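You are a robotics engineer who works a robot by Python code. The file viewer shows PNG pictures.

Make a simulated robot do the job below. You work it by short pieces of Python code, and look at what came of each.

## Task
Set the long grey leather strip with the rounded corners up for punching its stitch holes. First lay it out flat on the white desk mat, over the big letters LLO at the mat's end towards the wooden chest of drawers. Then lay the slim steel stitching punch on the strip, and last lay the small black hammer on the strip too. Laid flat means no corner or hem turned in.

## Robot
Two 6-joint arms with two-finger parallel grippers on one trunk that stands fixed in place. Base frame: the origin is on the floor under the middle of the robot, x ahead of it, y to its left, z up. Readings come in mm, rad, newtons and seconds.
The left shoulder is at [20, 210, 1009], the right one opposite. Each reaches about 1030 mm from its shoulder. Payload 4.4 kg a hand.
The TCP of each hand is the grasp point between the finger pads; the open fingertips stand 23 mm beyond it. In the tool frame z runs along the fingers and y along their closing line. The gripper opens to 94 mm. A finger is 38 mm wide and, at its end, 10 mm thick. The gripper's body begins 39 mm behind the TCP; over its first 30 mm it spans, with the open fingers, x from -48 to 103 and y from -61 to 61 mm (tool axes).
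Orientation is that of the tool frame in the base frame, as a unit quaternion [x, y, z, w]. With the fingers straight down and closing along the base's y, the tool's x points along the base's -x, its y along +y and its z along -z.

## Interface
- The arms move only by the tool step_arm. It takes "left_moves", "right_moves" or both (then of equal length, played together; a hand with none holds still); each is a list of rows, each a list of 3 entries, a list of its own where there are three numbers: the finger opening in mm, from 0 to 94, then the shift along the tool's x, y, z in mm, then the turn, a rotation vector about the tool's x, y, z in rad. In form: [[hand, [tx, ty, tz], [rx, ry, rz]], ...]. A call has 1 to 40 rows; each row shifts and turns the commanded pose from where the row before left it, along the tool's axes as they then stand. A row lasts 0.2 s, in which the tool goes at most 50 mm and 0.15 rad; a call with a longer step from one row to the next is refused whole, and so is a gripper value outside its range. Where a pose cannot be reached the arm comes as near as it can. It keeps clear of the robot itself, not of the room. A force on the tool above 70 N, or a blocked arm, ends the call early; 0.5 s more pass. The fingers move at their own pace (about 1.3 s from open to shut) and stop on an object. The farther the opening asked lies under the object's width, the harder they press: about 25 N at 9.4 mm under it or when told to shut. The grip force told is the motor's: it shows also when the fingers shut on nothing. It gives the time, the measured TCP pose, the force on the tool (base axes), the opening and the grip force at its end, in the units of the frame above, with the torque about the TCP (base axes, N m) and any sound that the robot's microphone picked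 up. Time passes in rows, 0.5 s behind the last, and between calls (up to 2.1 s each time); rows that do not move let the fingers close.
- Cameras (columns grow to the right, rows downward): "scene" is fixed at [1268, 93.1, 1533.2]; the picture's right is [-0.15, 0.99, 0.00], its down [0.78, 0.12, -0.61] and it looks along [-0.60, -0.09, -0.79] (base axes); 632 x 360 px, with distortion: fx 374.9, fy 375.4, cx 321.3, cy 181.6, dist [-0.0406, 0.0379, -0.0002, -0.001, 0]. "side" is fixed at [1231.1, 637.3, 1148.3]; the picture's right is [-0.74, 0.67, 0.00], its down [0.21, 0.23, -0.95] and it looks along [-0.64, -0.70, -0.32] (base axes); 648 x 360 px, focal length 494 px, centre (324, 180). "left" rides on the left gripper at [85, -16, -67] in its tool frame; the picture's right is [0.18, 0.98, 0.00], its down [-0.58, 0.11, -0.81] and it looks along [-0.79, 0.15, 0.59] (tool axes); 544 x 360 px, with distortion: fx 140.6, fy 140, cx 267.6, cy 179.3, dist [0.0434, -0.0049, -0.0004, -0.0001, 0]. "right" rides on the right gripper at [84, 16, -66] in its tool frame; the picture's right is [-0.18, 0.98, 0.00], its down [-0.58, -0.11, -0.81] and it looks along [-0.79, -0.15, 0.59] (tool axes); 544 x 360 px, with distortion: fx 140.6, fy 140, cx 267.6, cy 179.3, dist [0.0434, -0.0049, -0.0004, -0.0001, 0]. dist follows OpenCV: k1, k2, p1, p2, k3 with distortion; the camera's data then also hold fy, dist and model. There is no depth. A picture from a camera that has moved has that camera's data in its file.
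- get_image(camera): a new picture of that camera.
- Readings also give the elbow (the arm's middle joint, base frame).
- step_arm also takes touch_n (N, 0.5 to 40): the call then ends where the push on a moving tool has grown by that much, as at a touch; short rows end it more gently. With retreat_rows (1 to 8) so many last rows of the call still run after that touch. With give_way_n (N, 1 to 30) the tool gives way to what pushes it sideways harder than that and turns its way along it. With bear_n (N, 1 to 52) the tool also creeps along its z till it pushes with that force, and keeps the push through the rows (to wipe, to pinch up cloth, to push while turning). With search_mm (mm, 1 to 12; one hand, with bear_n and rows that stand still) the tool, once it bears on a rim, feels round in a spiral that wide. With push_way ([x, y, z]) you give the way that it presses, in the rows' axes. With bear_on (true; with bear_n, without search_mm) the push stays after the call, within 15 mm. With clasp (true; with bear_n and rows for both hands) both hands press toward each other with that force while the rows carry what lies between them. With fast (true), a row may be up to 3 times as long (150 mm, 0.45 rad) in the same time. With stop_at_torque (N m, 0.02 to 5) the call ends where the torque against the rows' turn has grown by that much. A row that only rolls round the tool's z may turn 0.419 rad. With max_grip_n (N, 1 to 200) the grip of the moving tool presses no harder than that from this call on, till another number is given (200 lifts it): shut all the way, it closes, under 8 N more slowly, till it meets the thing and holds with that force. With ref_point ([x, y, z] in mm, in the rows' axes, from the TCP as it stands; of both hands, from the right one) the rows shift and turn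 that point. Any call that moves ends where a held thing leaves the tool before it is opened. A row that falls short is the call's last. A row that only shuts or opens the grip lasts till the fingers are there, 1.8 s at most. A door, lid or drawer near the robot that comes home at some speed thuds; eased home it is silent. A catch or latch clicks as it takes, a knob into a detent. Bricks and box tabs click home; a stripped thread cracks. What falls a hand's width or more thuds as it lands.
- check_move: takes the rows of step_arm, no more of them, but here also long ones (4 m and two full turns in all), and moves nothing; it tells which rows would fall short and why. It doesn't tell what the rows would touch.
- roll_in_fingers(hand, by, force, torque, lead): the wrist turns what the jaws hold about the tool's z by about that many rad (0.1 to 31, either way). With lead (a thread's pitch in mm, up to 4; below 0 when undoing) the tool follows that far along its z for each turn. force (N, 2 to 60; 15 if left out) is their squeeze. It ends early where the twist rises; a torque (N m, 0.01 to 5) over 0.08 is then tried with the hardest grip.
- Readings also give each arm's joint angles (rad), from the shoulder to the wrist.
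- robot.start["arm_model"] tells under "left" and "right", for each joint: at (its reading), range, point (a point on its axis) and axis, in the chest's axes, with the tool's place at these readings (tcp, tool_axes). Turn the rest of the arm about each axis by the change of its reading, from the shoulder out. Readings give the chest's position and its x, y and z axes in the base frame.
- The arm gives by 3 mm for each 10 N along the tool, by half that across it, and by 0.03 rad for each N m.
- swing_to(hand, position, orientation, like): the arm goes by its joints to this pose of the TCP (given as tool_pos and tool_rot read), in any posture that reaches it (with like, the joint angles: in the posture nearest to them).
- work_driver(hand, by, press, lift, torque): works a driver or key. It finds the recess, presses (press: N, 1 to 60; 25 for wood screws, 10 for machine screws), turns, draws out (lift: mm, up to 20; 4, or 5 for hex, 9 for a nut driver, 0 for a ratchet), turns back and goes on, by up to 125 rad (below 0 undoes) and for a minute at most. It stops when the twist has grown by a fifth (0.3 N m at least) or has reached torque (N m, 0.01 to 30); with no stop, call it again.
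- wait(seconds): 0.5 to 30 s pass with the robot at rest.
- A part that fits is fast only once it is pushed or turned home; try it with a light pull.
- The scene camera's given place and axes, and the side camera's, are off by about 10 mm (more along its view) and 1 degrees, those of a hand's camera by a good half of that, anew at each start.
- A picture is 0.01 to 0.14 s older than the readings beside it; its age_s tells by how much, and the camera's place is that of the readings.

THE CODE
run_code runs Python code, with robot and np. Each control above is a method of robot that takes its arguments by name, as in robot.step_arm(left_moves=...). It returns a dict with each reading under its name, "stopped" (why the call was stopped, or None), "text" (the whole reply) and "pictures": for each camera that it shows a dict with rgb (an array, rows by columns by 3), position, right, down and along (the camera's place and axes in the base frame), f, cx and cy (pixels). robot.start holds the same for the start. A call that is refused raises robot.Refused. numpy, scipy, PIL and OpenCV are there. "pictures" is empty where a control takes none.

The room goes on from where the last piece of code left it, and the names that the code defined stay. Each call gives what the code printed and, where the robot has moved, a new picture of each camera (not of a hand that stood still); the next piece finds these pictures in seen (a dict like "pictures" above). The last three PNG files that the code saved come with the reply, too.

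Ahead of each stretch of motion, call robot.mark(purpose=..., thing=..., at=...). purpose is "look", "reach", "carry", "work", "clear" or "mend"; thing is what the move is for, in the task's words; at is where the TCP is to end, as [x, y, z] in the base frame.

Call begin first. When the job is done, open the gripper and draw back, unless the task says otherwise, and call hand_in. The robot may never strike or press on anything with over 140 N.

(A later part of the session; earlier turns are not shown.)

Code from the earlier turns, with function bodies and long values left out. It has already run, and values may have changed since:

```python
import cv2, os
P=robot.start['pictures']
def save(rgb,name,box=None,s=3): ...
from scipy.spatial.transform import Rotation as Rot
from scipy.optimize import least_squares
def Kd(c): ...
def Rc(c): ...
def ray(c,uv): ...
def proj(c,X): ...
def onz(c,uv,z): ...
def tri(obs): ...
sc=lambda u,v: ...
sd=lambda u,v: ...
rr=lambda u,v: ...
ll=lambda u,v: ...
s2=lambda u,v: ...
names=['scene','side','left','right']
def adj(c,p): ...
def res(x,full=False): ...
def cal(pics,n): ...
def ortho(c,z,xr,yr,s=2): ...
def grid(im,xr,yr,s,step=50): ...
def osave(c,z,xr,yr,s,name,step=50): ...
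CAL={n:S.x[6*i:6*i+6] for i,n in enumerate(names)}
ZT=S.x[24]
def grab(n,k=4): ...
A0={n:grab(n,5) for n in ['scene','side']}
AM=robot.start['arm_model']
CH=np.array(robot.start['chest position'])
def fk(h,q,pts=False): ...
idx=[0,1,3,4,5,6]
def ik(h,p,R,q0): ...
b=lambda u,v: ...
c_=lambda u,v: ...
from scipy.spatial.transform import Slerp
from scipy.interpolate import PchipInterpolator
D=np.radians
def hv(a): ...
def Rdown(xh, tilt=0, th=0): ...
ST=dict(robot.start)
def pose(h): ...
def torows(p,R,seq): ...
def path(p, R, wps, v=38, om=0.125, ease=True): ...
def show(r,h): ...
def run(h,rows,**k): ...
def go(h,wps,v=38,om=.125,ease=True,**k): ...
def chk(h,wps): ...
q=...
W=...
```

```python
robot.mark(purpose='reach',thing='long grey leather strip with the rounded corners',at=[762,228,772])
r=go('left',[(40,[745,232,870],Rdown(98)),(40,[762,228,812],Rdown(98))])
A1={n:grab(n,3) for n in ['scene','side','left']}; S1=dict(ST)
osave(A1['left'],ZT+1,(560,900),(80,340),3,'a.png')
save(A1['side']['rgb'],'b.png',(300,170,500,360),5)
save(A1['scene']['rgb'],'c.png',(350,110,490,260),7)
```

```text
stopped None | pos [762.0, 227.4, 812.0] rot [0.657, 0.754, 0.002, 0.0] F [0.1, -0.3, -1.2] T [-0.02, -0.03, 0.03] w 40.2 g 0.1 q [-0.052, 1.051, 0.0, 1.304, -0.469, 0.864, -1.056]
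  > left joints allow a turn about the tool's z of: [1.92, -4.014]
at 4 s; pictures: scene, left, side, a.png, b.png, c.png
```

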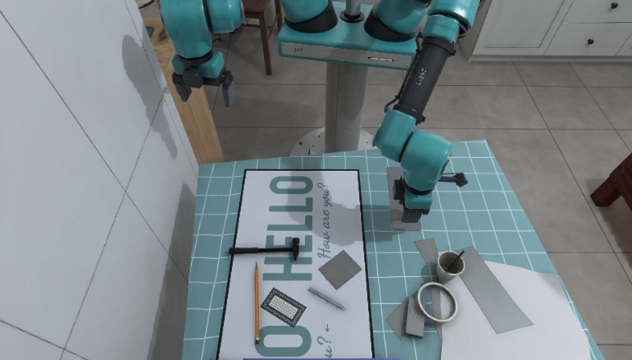

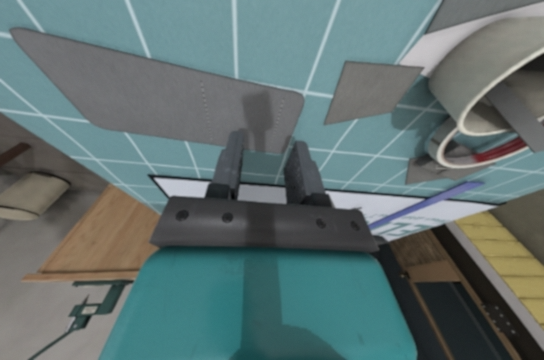

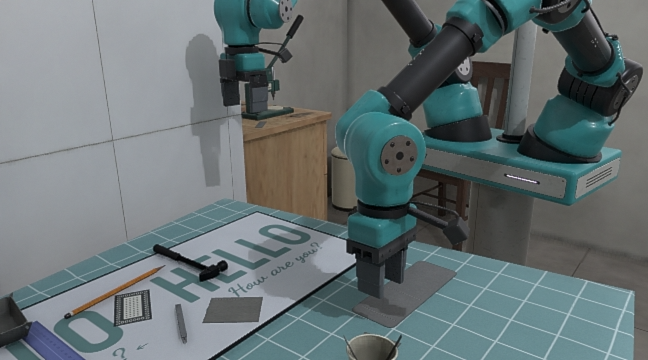

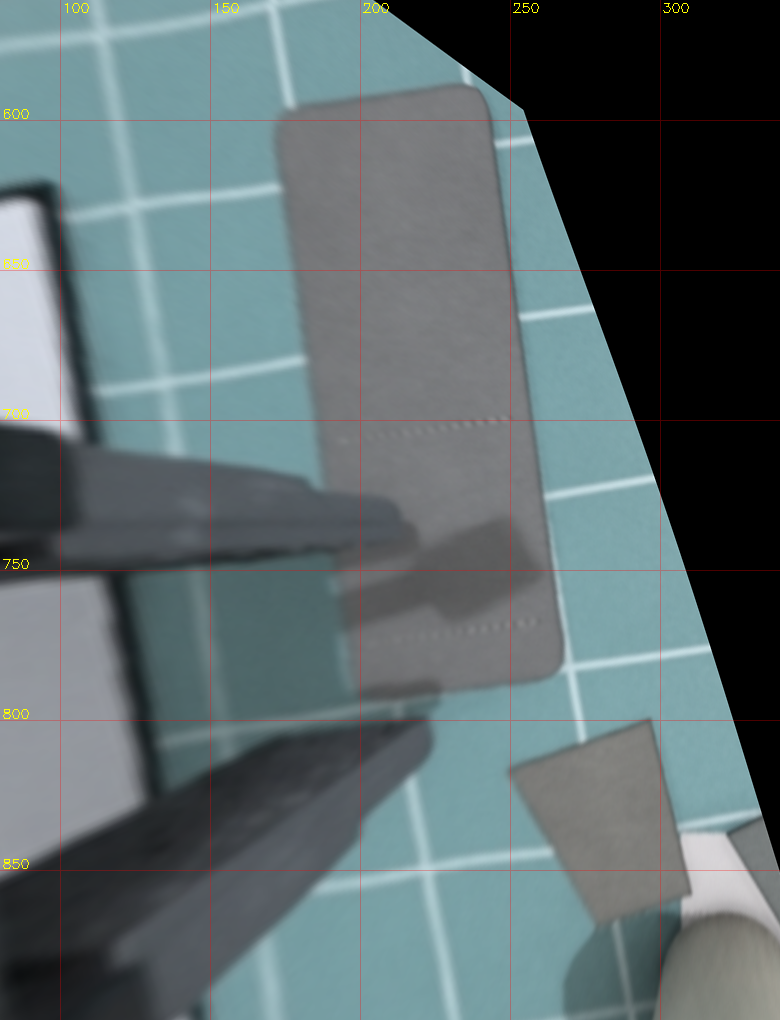

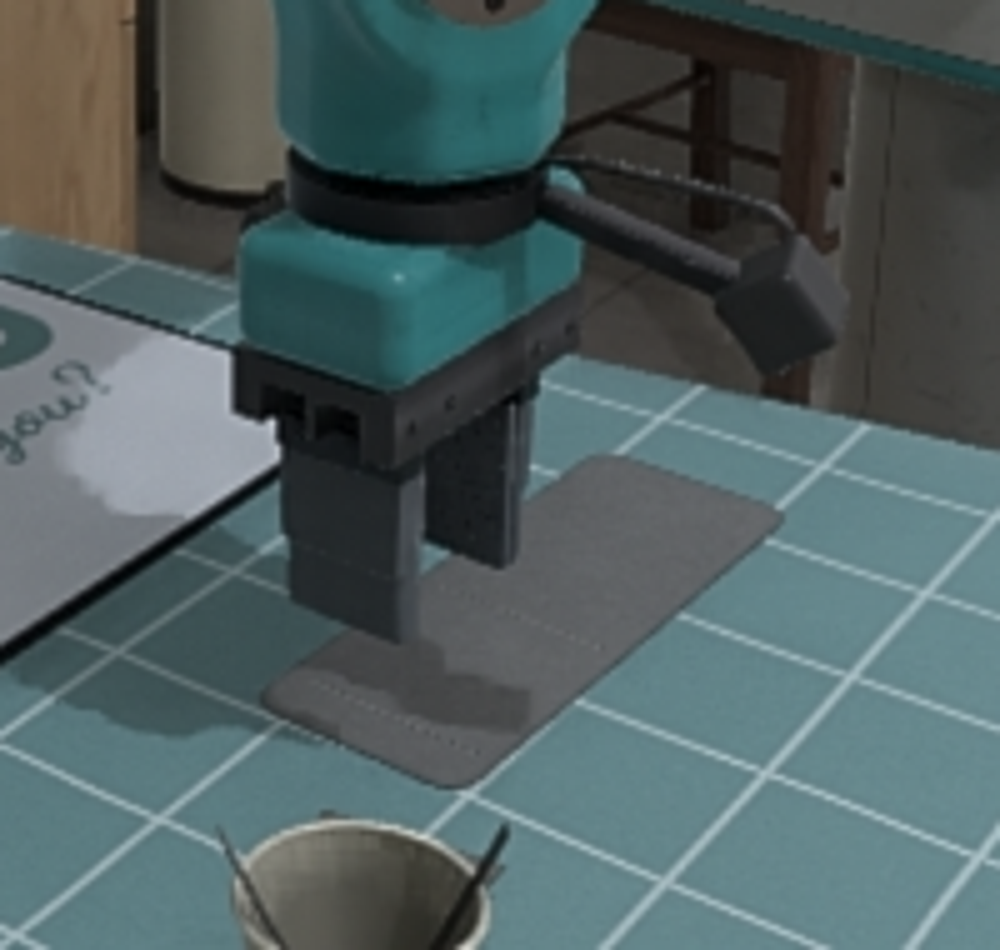

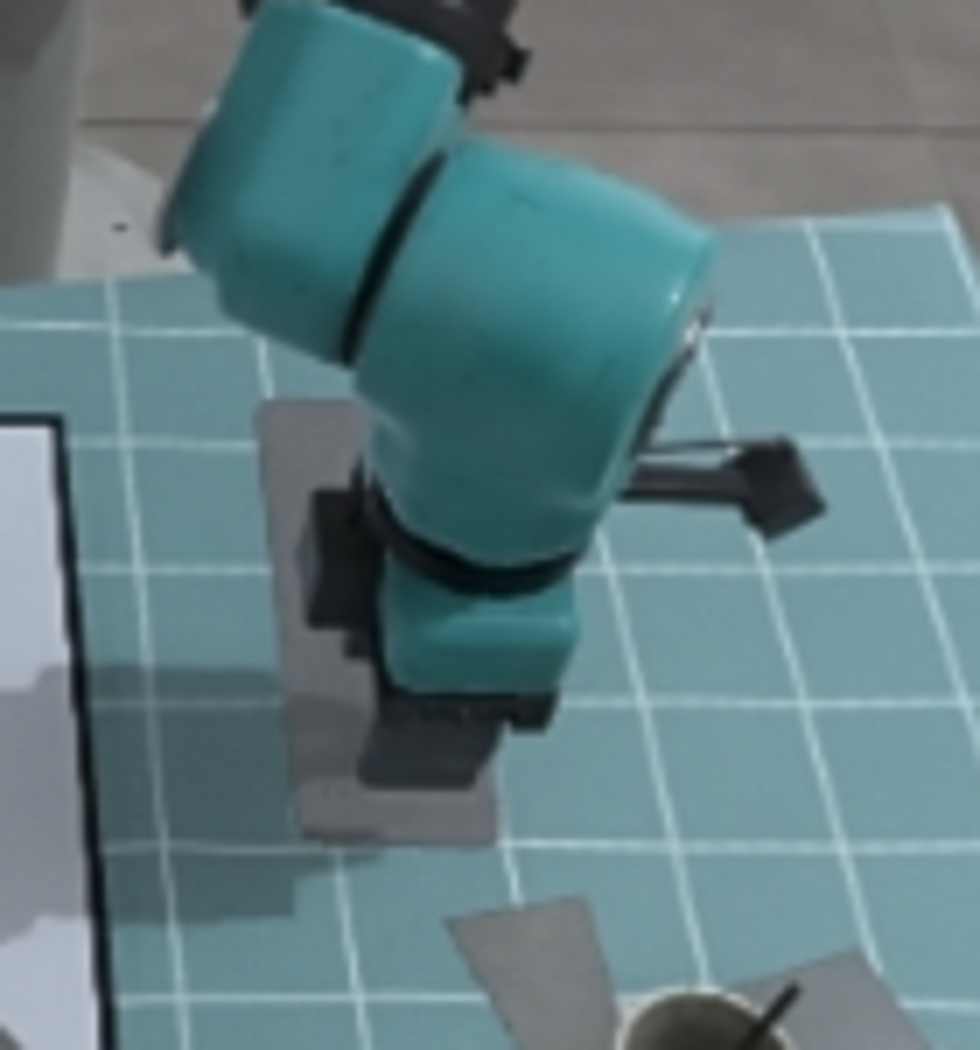

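```python
r=go('left',[(40,[760.5,229,782],Rdown(98)),(40,[760.5,229,764],Rdown(98))],v=4.5,ease=False,touch_n=3)
A2={n:grab(n,2) for n in ['side','left']}; S2=dict(ST)
save(A2['side']['rgb'],'b.png',(320,230,480,350),6)
save(A2['left']['rgb'],'c.png',(130,60,390,220),4)
```

```text
stopped stopped in row 10 (left hand): the force on the tool changed by as much as was asked; the commanded pose now lies on the row's line, as far along as the tool got | pos [760.6, 229.8, 774.3] rot [0.657, 0.754, 0.002, 0.0] F [0.2, 0.7, 1.3] T [-0.02, 0.03, 0.03] w 39.7 g 0.3 q [-0.033, 1.096, 0.0, 1.309, -0.494, 0.812, -1.04]
  > left joints allow a turn about the tool's z of: [1.92, -4.014]
  > stopped in row 10 (left hand): the force on the tool changed by as much as was asked; the commanded pose now lies on the row's line, as far along as the tool got
at 6 s; pictures: scene, left, side, b.png, c.png
```

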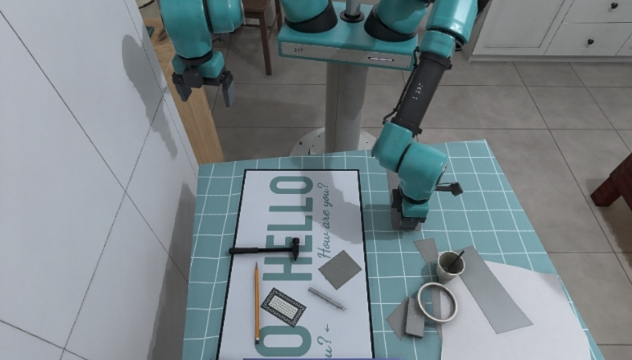

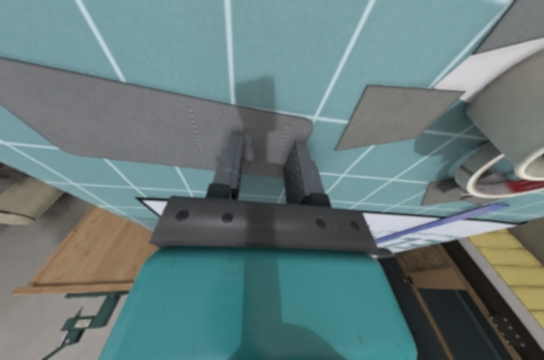

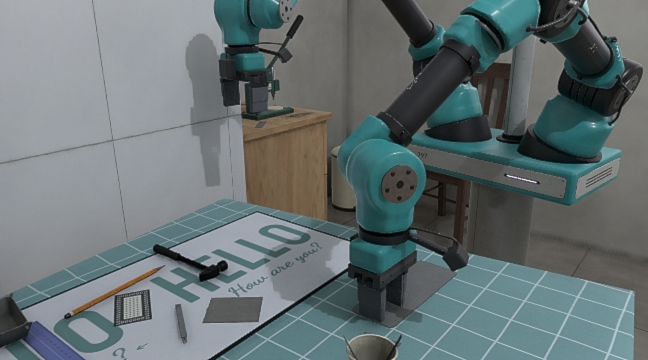

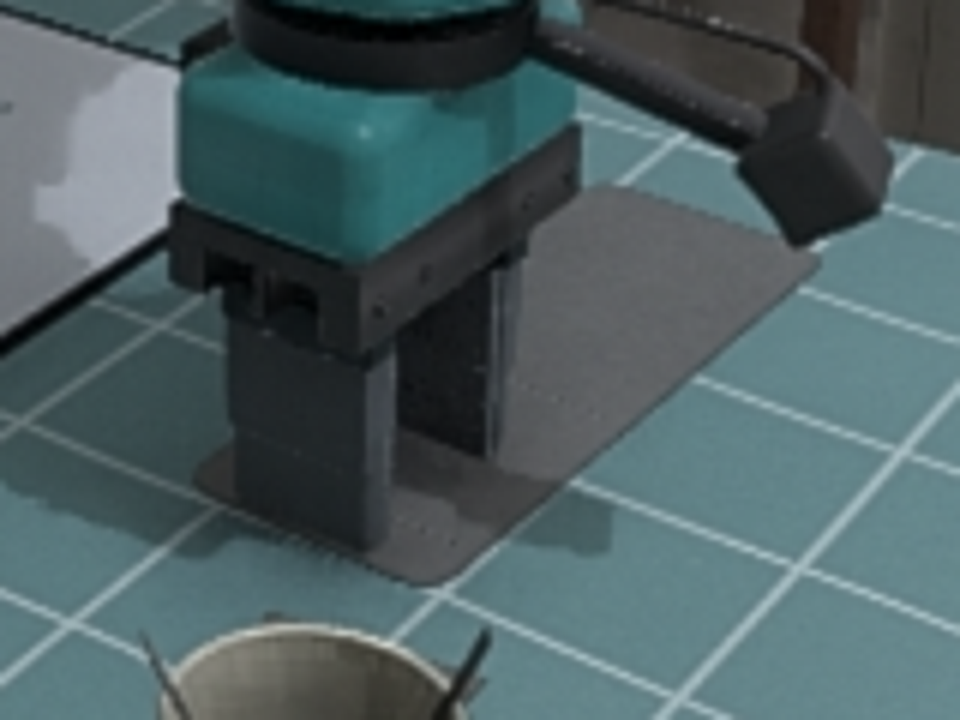

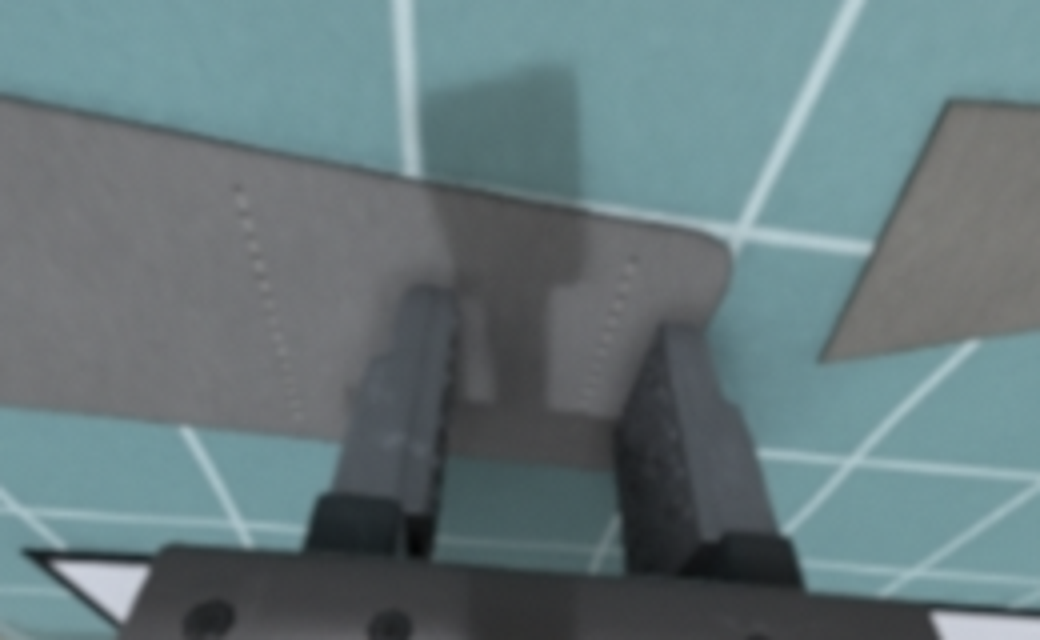

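```python
Z=[0,0,0]
r=run('left',[[40,Z,Z]]*2+[[0,Z,Z]]*5,bear_n=6)
A3={n:grab(n,2) for n in ['side','left']}
save(A3['side']['rgb'],'b.png',(320,230,480,350),6)
save(A3['left']['rgb'],'c.png',(130,60,390,220),4)
```

```text
stopped None | pos [761.5, 228.4, 774.4] rot [0.656, 0.755, -0.002, -0.001] F [-1.2, 0.8, 5.0] T [0.02, 0.03, -0.02] w 3.0 g 3.2 q [-0.033, 1.1, 0.0, 1.302, -0.487, 0.819, -1.047]
  > left joints allow a turn about the tool's z of: [1.92, -4.014]
at 12 s; pictures: scene, left, side, b.png, c.png
```

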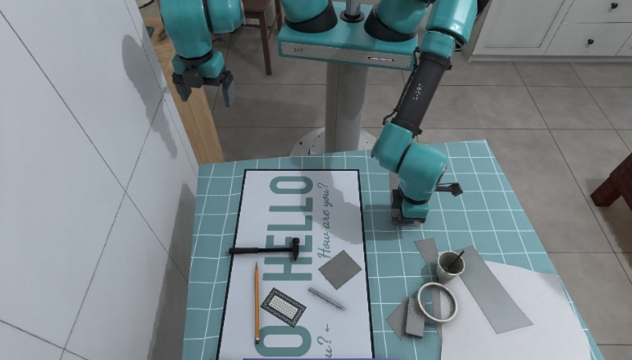

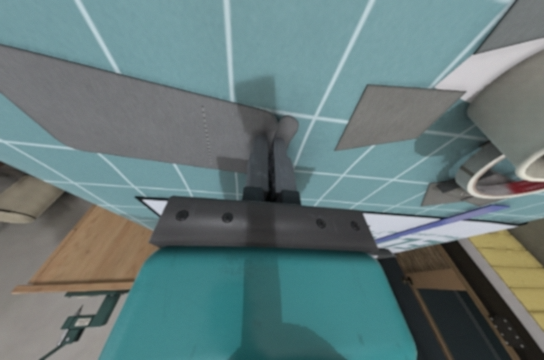

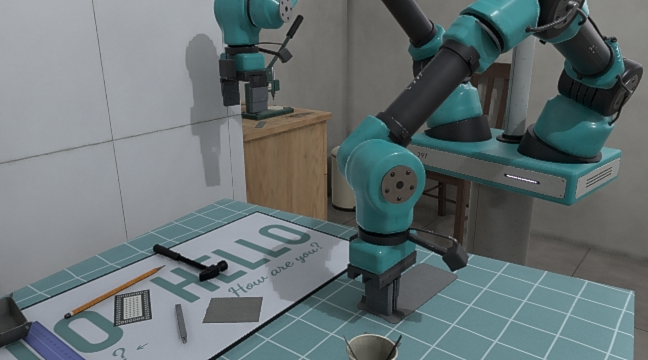

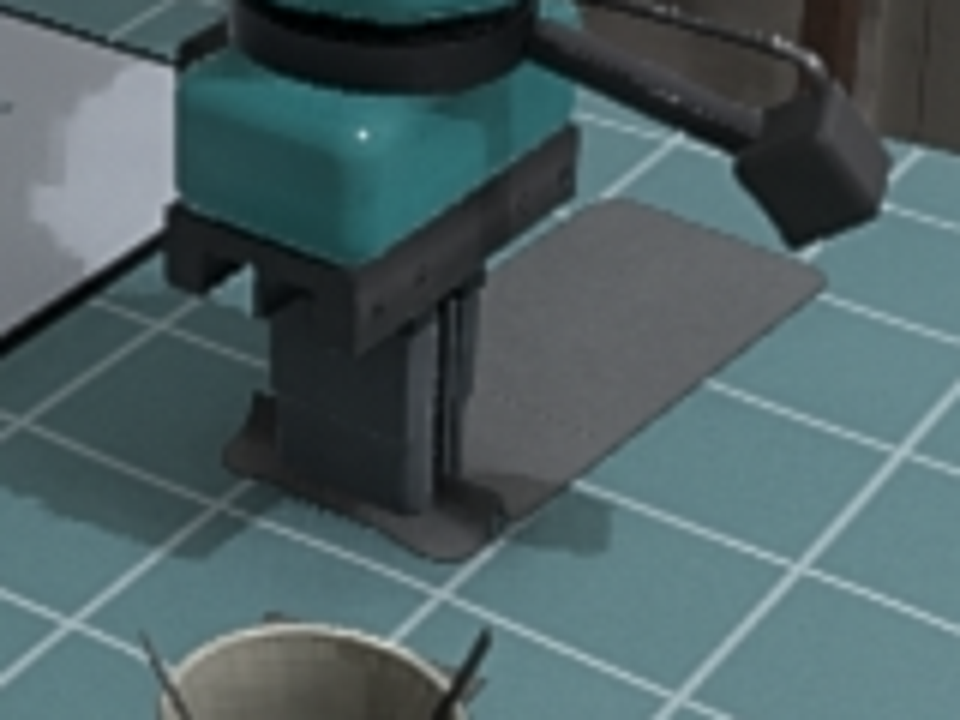

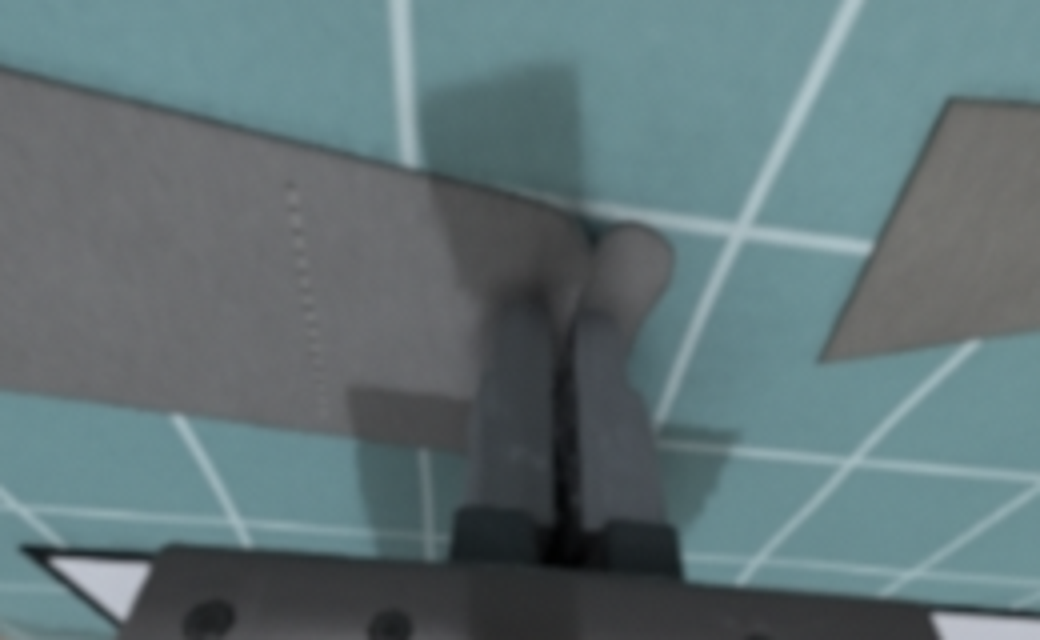

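```python
osave(A3['side'],ZT+1,(560,850),(120,320),3,'a.png')
robot.mark(purpose='carry',thing='long grey leather strip with the rounded corners',at=[815,-51,777])
r=go('left',[(0,[757,228,800],Rdown(98)),(0,[730,218,870],Rdown(98)),(0,[705,205,920],Rdown(98))],v=22)
A4={n:grab(n,2) for n in ['side','left','scene']}
save(A4['side']['rgb'],'b.png',(320,160,500,350),5)
save(A4['left']['rgb'],'c.png',(100,20,390,220),4)
```

```text
stopped None | pos [703.0, 205.9, 917.6] rot [0.655, 0.755, 0.0, 0.0] F [-0.4, 0.0, -0.1] T [0.01, -0.03, -0.04] w 3.0 g 2.8 q [-0.141, 0.817, 0.0, 1.539, -0.452, 0.888, -0.984]
  > left joints allow a turn about the tool's z of: [1.92, -4.014]
at 15 s; pictures: scene, left, side, a.png, b.png, c.png
```

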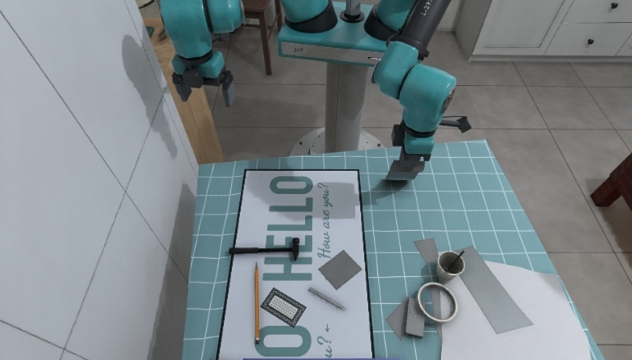

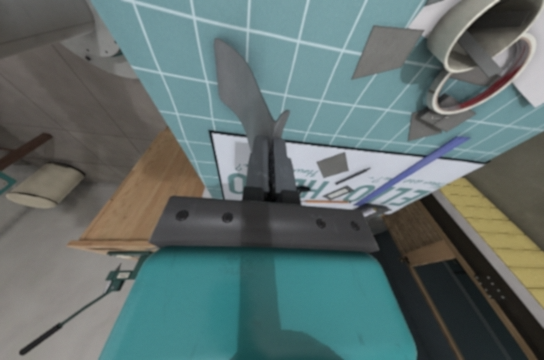

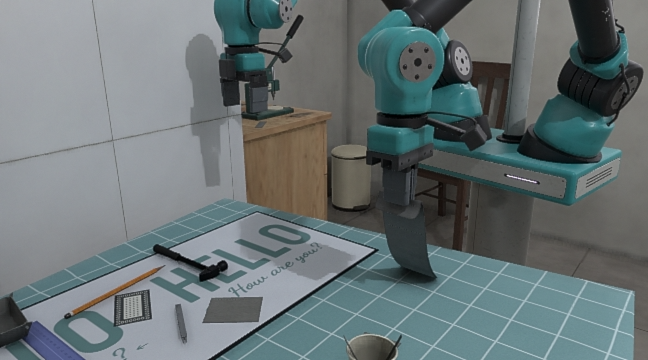

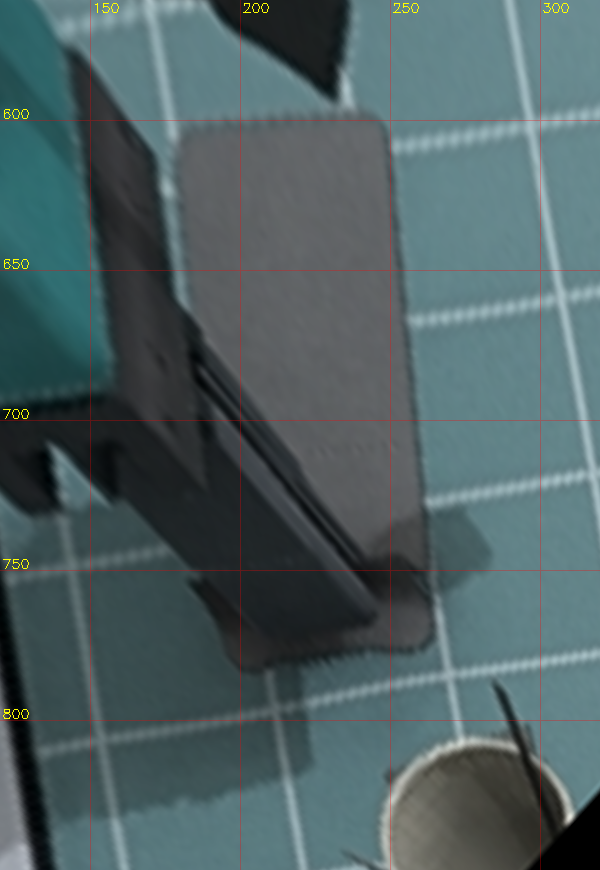

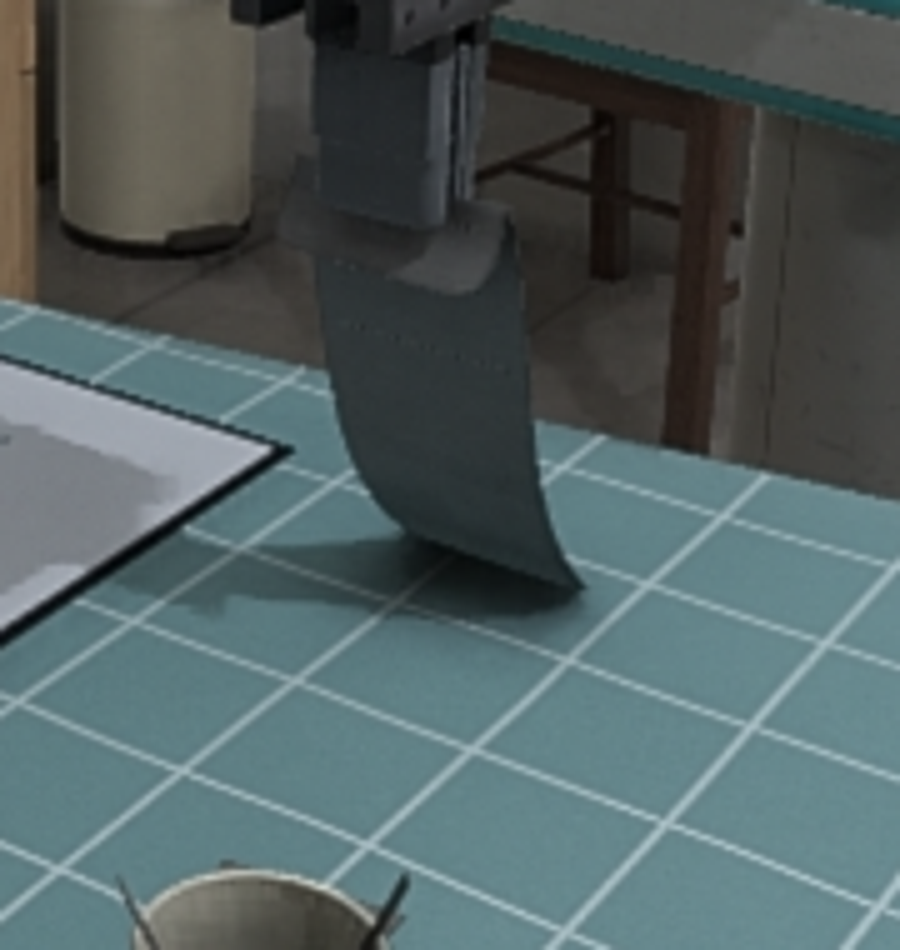

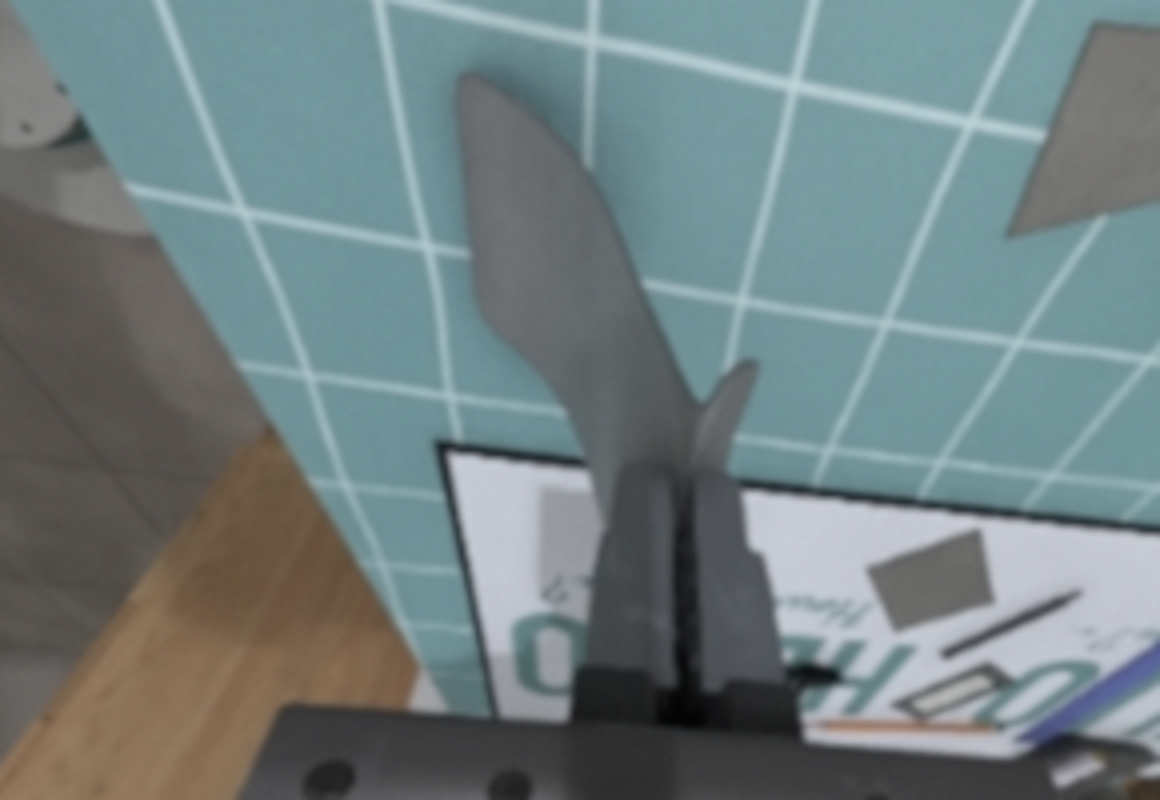

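```python
def unadj(c,p):
    c=dict(c);R=Rc(c)@Rot.from_rotvec(p[3:]).as_matrix().T
    c['position']=c['position']-R@p[:3];c['right'],c['down'],c['along']=R.T;return c
V=[('scene',unadj(A0['scene'],CAL['scene'])),('side',unadj(A0['side'],CAL['side'])),('left',P['left']),('right',P['right'])]+[('left',unadj(a['left'],CAL['left'])) for a in (A1,A2,A4)]
mA=np.array([678.5,-205.4]);eS=hv(10.1)[:2];eT=hv(100.1)[:2]
def ismat(x,y): d=np.array([x,y])-mA; return d@eS>-4 and -4<d@eT<313
g=cv2.cvtColor(ortho(A0['scene'],749,(480,1080),(-300,460),1),cv2.COLOR_RGB2GRAY)
pts=cv2.goodFeaturesToTrack(cv2.GaussianBlur(g,(0,0),1.2),260,.012,14,blockSize=7)[:,0]
pts=[(v+480,u-300) for u,v in pts]
def okpt(x,y):
    if x<683-(y+332)*.307+14: return False
    if 845<x<940 and -190<y<0: return False
    if x>915 and -120<y<-60: return False
    if 960<x<1025 and 10<y<125: return False
    if x>835 and y>270 or x>900 and y>215: return False
    d=np.array([x,y])-mA
    if y<-332+(x-683)*.3+20: return False
    return True
pts=[p for p in pts if okpt(*p)]
ZM=753.;
def match(V,zt,zm):
    cs=[adj(c,CAL[n]) for n,c in V];obs=[]
    for j,(x,y) in enumerate(pts):
        z=zm if ismat(x,y) else zt
        T=cv2.cvtColor(ortho(cs[0],z,(x-13,x+13.01),(y-13,y+13.01),2),cv2.COLOR_RGB2GRAY)
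        o=[(0,proj(cs[0],[x,y,z])[0])]
        for i in range(1,len(cs)):
            I=cv2.cvtColor(ortho(cs[i],z,(x-20,x+20.01),(y-20,y+20.01),2),cv2.COLOR_RGB2GRAY)
            if (I==0).mean()>.02: continue
            M=cv2.matchTemplate(cv2.GaussianBlur(I,(0,0),1.5),T,cv2.TM_CCOEFF_NORMED);_,m,_,(u,v)=cv2.minMaxLoc(M)
            if m>.88 and 0<u<M.shape[1]-1 and 0<v<M.shape[0]-1:
                du=.5*(M[v,u-1]-M[v,u+1])/(M[v,u-1]-2*m+M[v,u+1]);dv=.5*(M[v-1,u]-M[v+1,u])/(M[v-1,u]-2*m+M[v+1,u])
                o.append((i,proj(cs[i],[x+(v+dv)/2-7,y+(u+du)/2-7,z])[0]))
        if len(o)>1: obs.append((x,y,ismat(x,y),o))
    return obs
def BA(V,obs):
    per=[[(j,uv) for j,o in enumerate(obs) for i2,uv in o[3] if i2==i] for i in range(len(V))]
    mm=np.array([o[2] for o in obs])
    def f(x,full=False):
        r=[[(x[24]-750)/.7,(x[25]-x[24]-3)/1.5]]
        for i,n in enumerate(names):
            s=1 if i<2 else .55
            r+=[x[6*i:6*i+3]/(np.array([6,6,10])*s),x[6*i+3:6*i+6]/(0.012*s)]
        X=np.c_[x[26:].reshape(-1,2),np.where(mm,x[25],x[24])]
        for (n,c),pl in zip(V,per):
            if not pl: continue
            k=names.index(n);e=proj(adj(c,x[6*k:6*k+6]),X[[a for a,_ in pl]])-np.array([b for _,b in pl])
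            if full: print(n,len(pl),np.median(np.abs(e)).round(2))
            e=e.ravel()/.3;r.append(np.sign(e)*np.sqrt(2*(np.sqrt(1+e*e)-1)))
        return np.concatenate(r)
    x0=np.r_[np.concatenate([CAL[n] for n in names]),750,753,np.array([o[:2] for o in obs]).ravel()]
    s=least_squares(f,x0,x_scale='jac',max_nfev=40);f(s.x,True)
    for i,n in enumerate(names): CAL[n]=s.x[6*i:6*i+6]
    print(s.x[:24].reshape(4,6),s.x[24:26]);return s.x[24],s.x[25]
pts=[(float(x),float(y)) for x,y in pts]
obs=match(V,ZT,ZT+2); ZT,ZM=BA(V,obs)
osave(adj(V[0][1],CAL['scene']),ZM,(620,1040),(-220,150),3,'a.png')
osave(adj(V[4][1],CAL['left']),751,(560,900),(80,340),3,'b.png')
```

```text
scene 139 0.08
side 128 0.07
left 53 0.07
right 74 0.08
left 21 0.24
left 13 0.2
left 38 0.13
[[  0.3033   3.3242  -3.5349  -0.0063   0.0039  -0.015 ]
 [ -6.1231  -0.0029   5.6374   0.0033   0.0002   0.0086]
 [  3.6724   1.7331  -3.3809  -0.0017  -0.0033   0.0109]
 [  5.2723  -2.2381 -16.2045   0.0022  -0.008    0.0088]] [749.795  751.7606]
at 15 s; pictures: a.png, b.png
```

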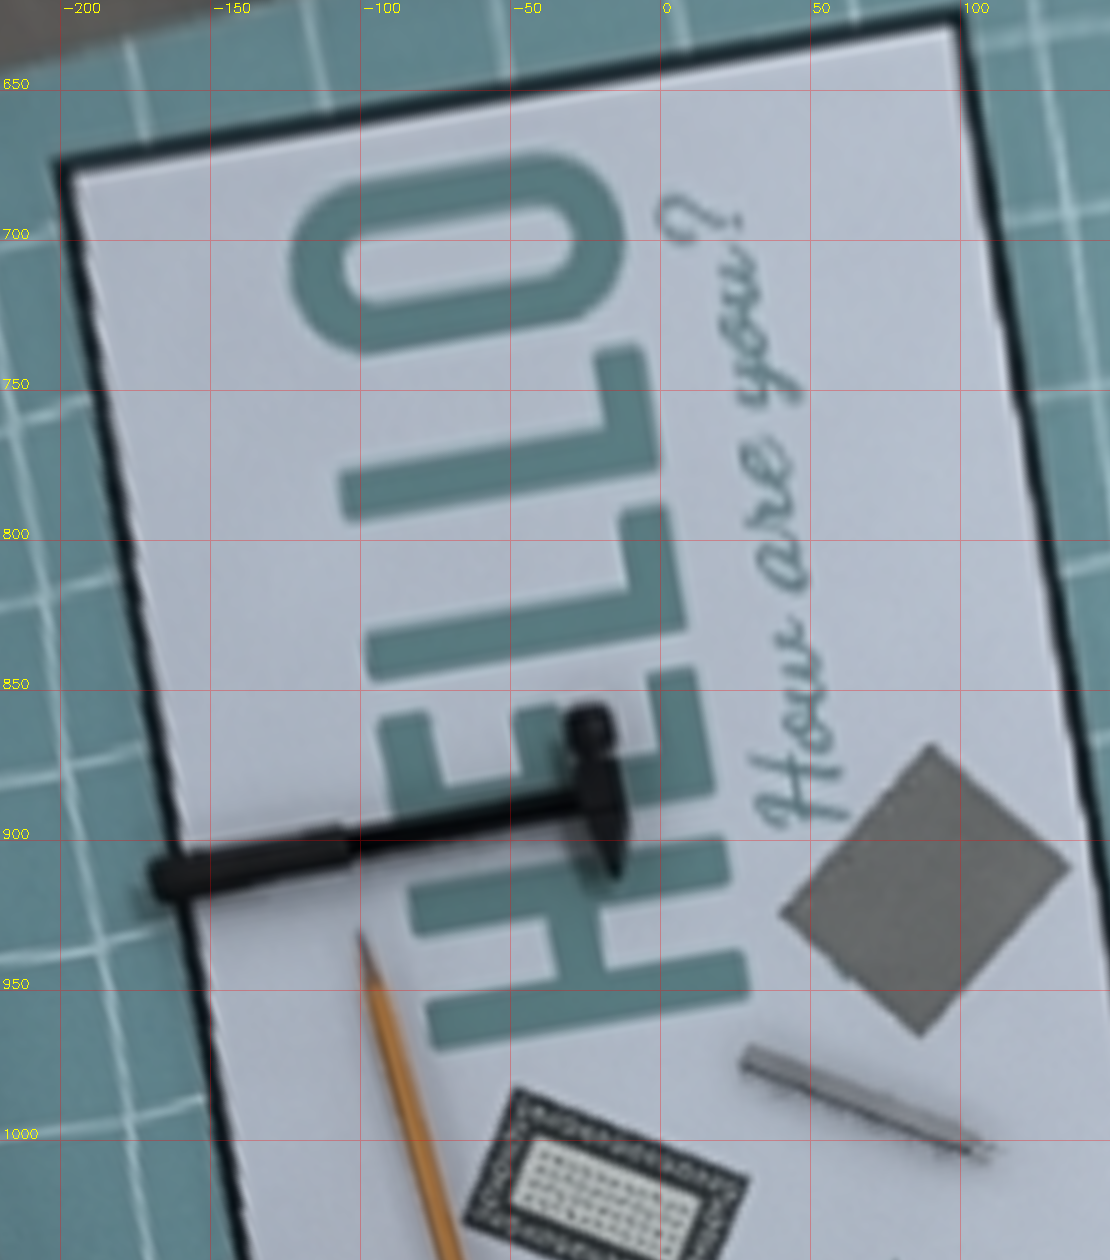

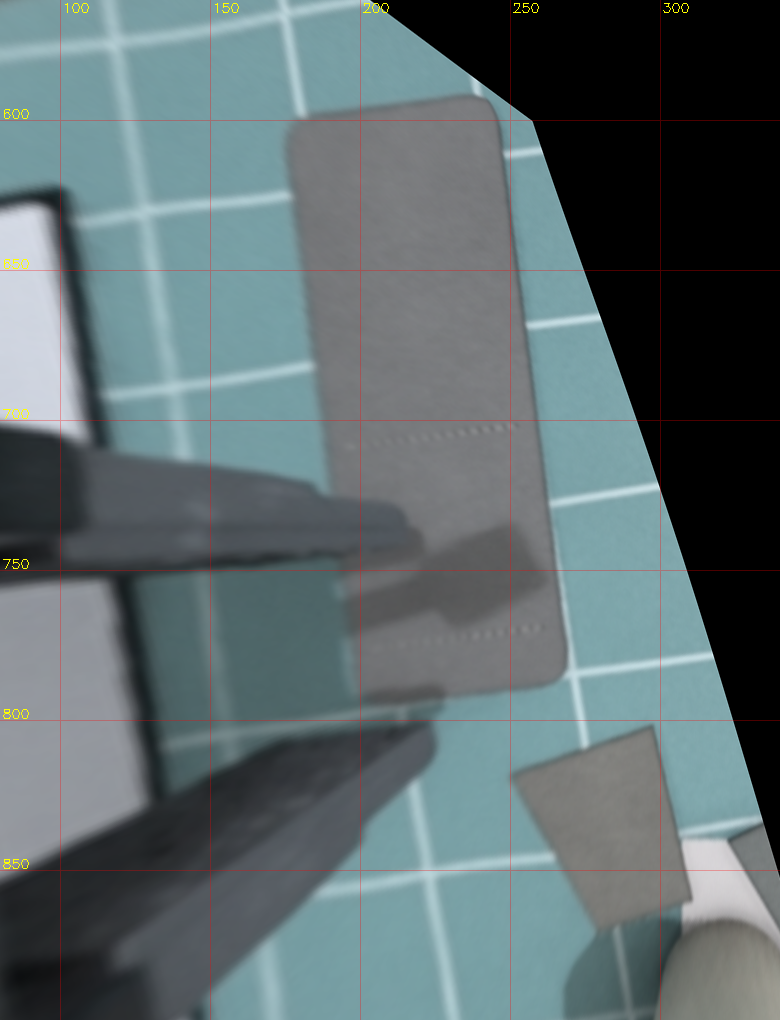

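```python
W=[(0,[692,185,950],Rdown(98.5)),(0,[678,40,954],Rdown(101)),(0,[672,-71,947],Rdown(102))]
p,R=pose('left');rows=torows(p,R,path(p,R,W,v=24))
t=robot.check_move(left_moves=rows)['text'];print(t)
if 'every row' in t:
    r=run('left',rows)
    A5={n:grab(n,2) for n in ['side','left','scene']}
    save(A5['side']['rgb'],'b.png',(220,120,380,270),6)
    save(A5['left']['rgb'],'c.png',(100,20,390,220),4)
    save(A5['scene']['rgb'],'a.png',(230,80,370,220),6)
```

```text
every row is in reach
stopped None | pos [672.7, -70.5, 947.6] rot [0.631, 0.776, 0.0, -0.001] F [0.0, 0.0, -0.8] T [0.01, -0.01, 0.0] w 3.0 g 2.5 q [-0.527, 0.974, 0.0, 1.388, -0.361, 0.995, -0.606]
  > left joints allow a turn about the tool's z of: [2.269, -3.491]
at 19 s; pictures: scene, left, side, b.png, c.png, a.png
```

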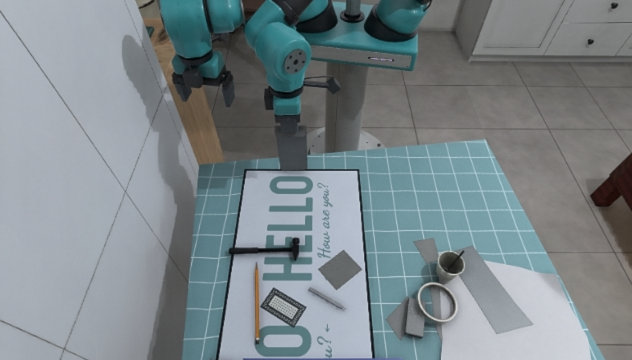

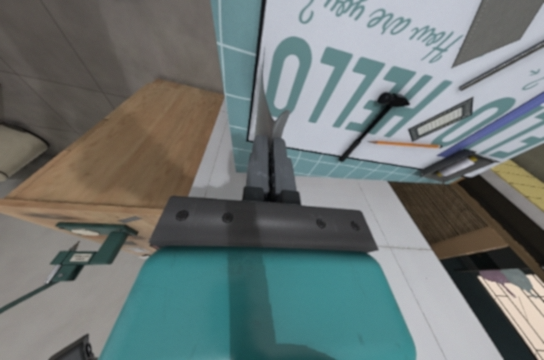

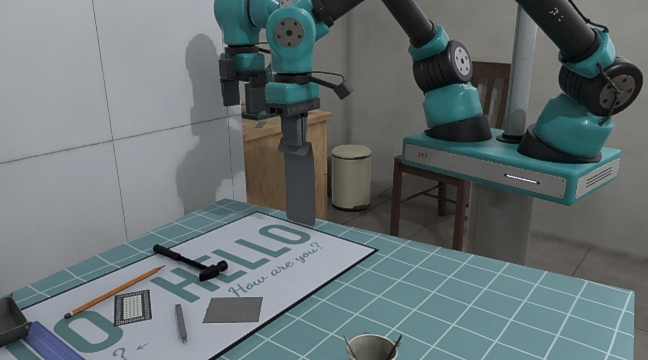

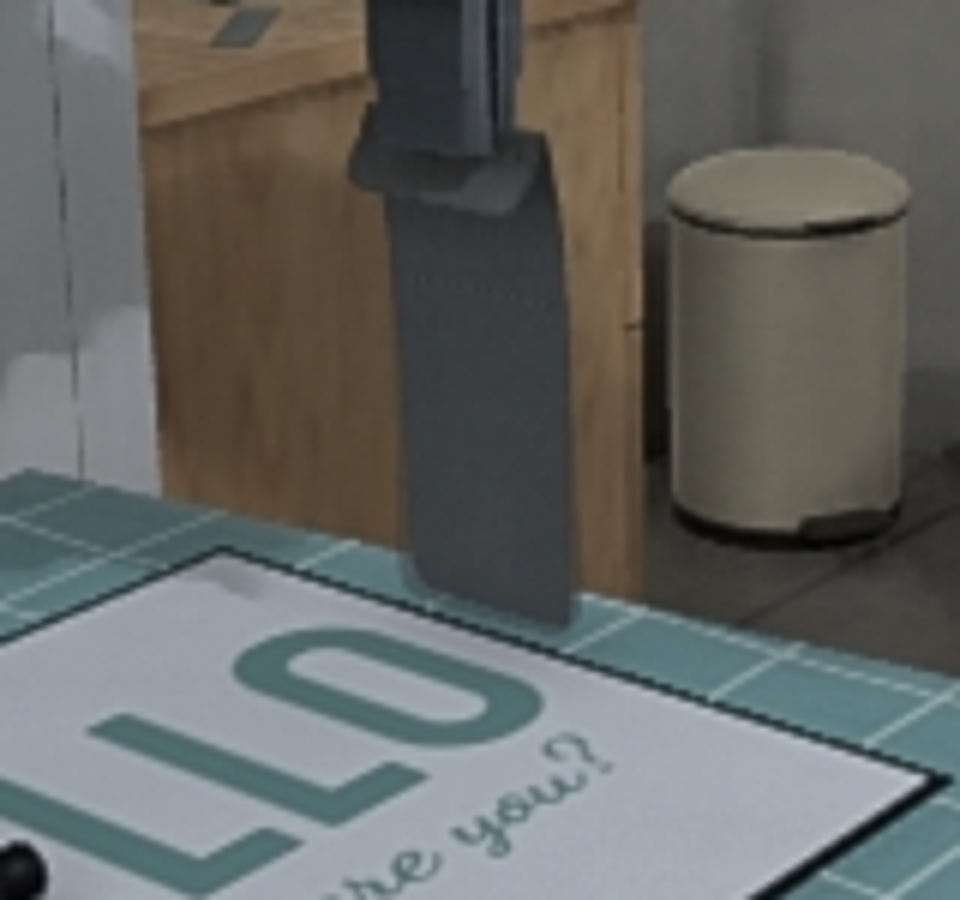

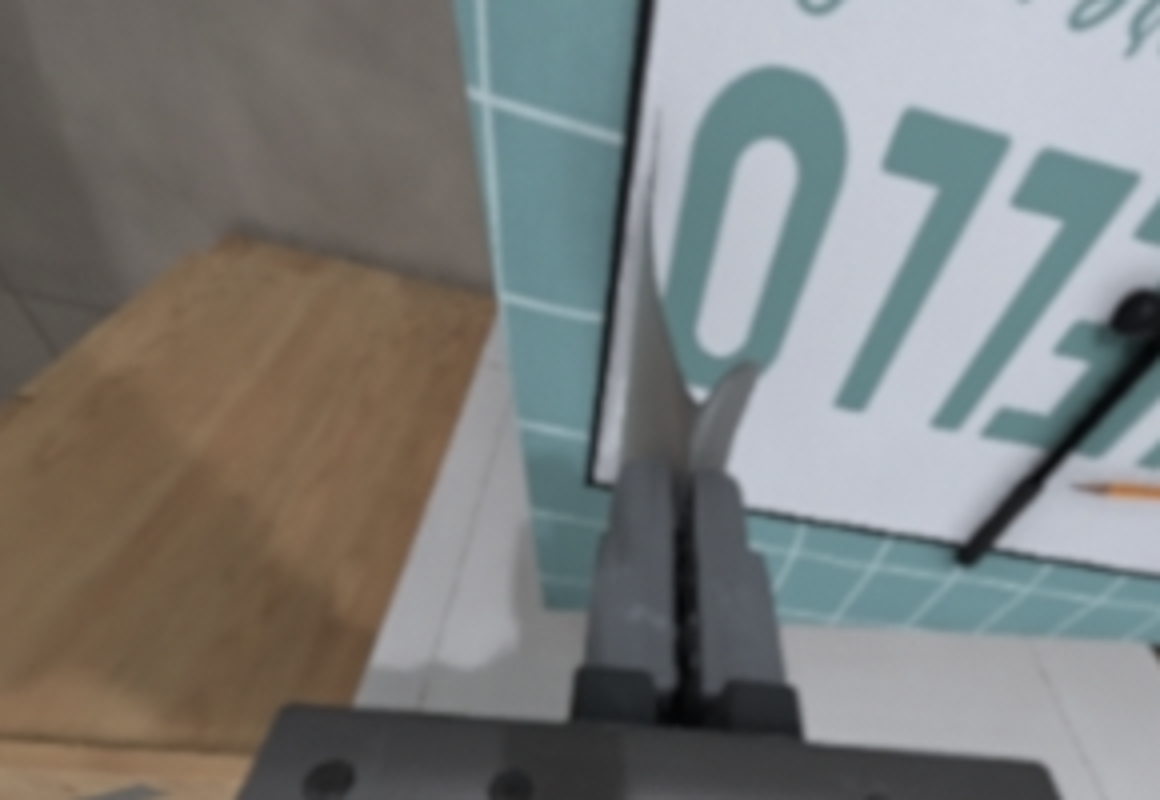

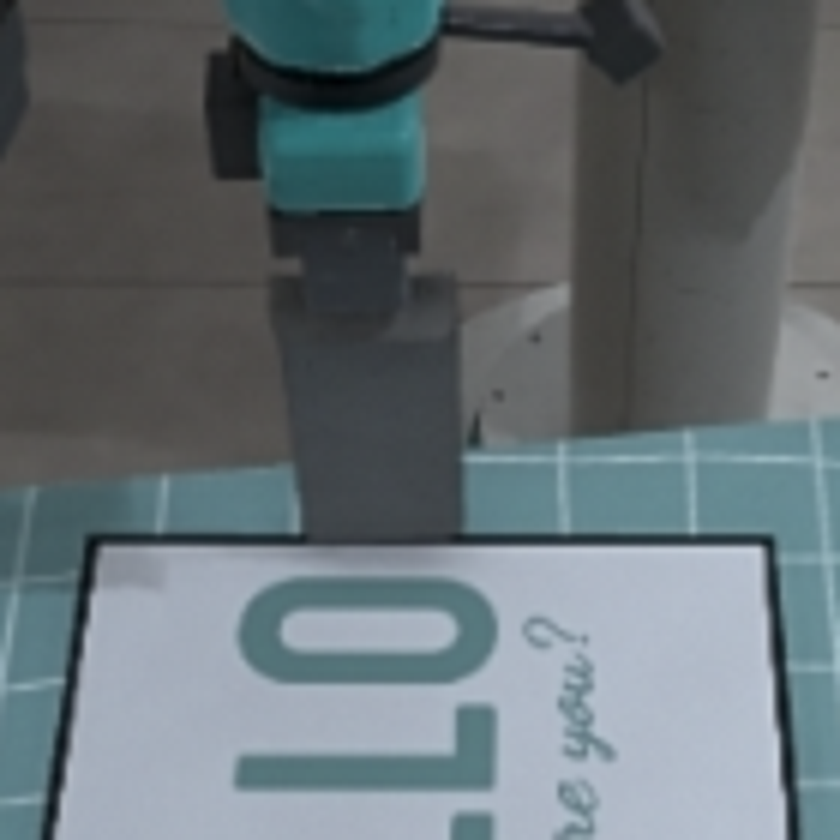

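```python
fa=lambda u,v:np.array((u/6+230-.5,v/6+80-.5)); fb=lambda u,v:np.array((u/6+220-.5,v/6+120-.5)); fc=lambda u,v:np.array((u/4+100-.5,v/4+20-.5))
print('tail +y',*tri([(A5['scene'],fa(464,542)),(A5['side'],fb(572,632)),(A5['left'],fc(660,105))]))
print('tail -y',*tri([(A5['scene'],fa(303,541)),(A5['side'],fb(410,580))]))
print('flap +y',*tri([(A5['side'],fb(497,214)),(A5['left'],fc(755,362))]))
print('apex +y',*tri([(A5['side'],fb(543,133)),(A5['scene'],fa(457,274))]))
print('apex -y',*tri([(A5['side'],fb(370,100)),(A5['scene'],fa(271,275))]))
osave(A5['left'],ZM,(620,1040),(-220,150),3,'a.png')
def ln(x,dt=0): return [x,-58+(x-756)*np.tan(D(9.8))+dt]
W=[(0,ln(654,-3)+[940],Rdown(102)),(0,ln(656,-3)+[934],Rdown(102)),(0,ln(672,-3)+[927],Rdown(102)),(0,ln(690,-3)+[918],Rdown(102)),(0,ln(724,-3)+[895],Rdown(102)),(0,ln(757,-3)+[865],Rdown(102))]
chk('left',W)
```

```text
tail +y [657.5518 -33.7599 765.5697] [array([ 0.1, -0.7]), array([-1.1,  0.6]), array([ 0. , -1.4])]
tail -y [ 668.6458 -102.8344  765.6927] [array([ 0.4, -0.8]), array([-0.9,  0.7])]
flap +y [679.4371 -35.7345 908.995 ] [array([0.4, 0.2]), array([0.3, 1.2])]
apex +y [664.6711 -32.1711 932.5909] [array([-0.,  0.]), array([ 0., -0.])]
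apex -y [ 677.1823 -101.3892  933.0095] [array([-0.1,  0.1]), array([ 0.1, -0.1])]
every row is in reach
at 19 s; pictures: scene, side, a.png
```

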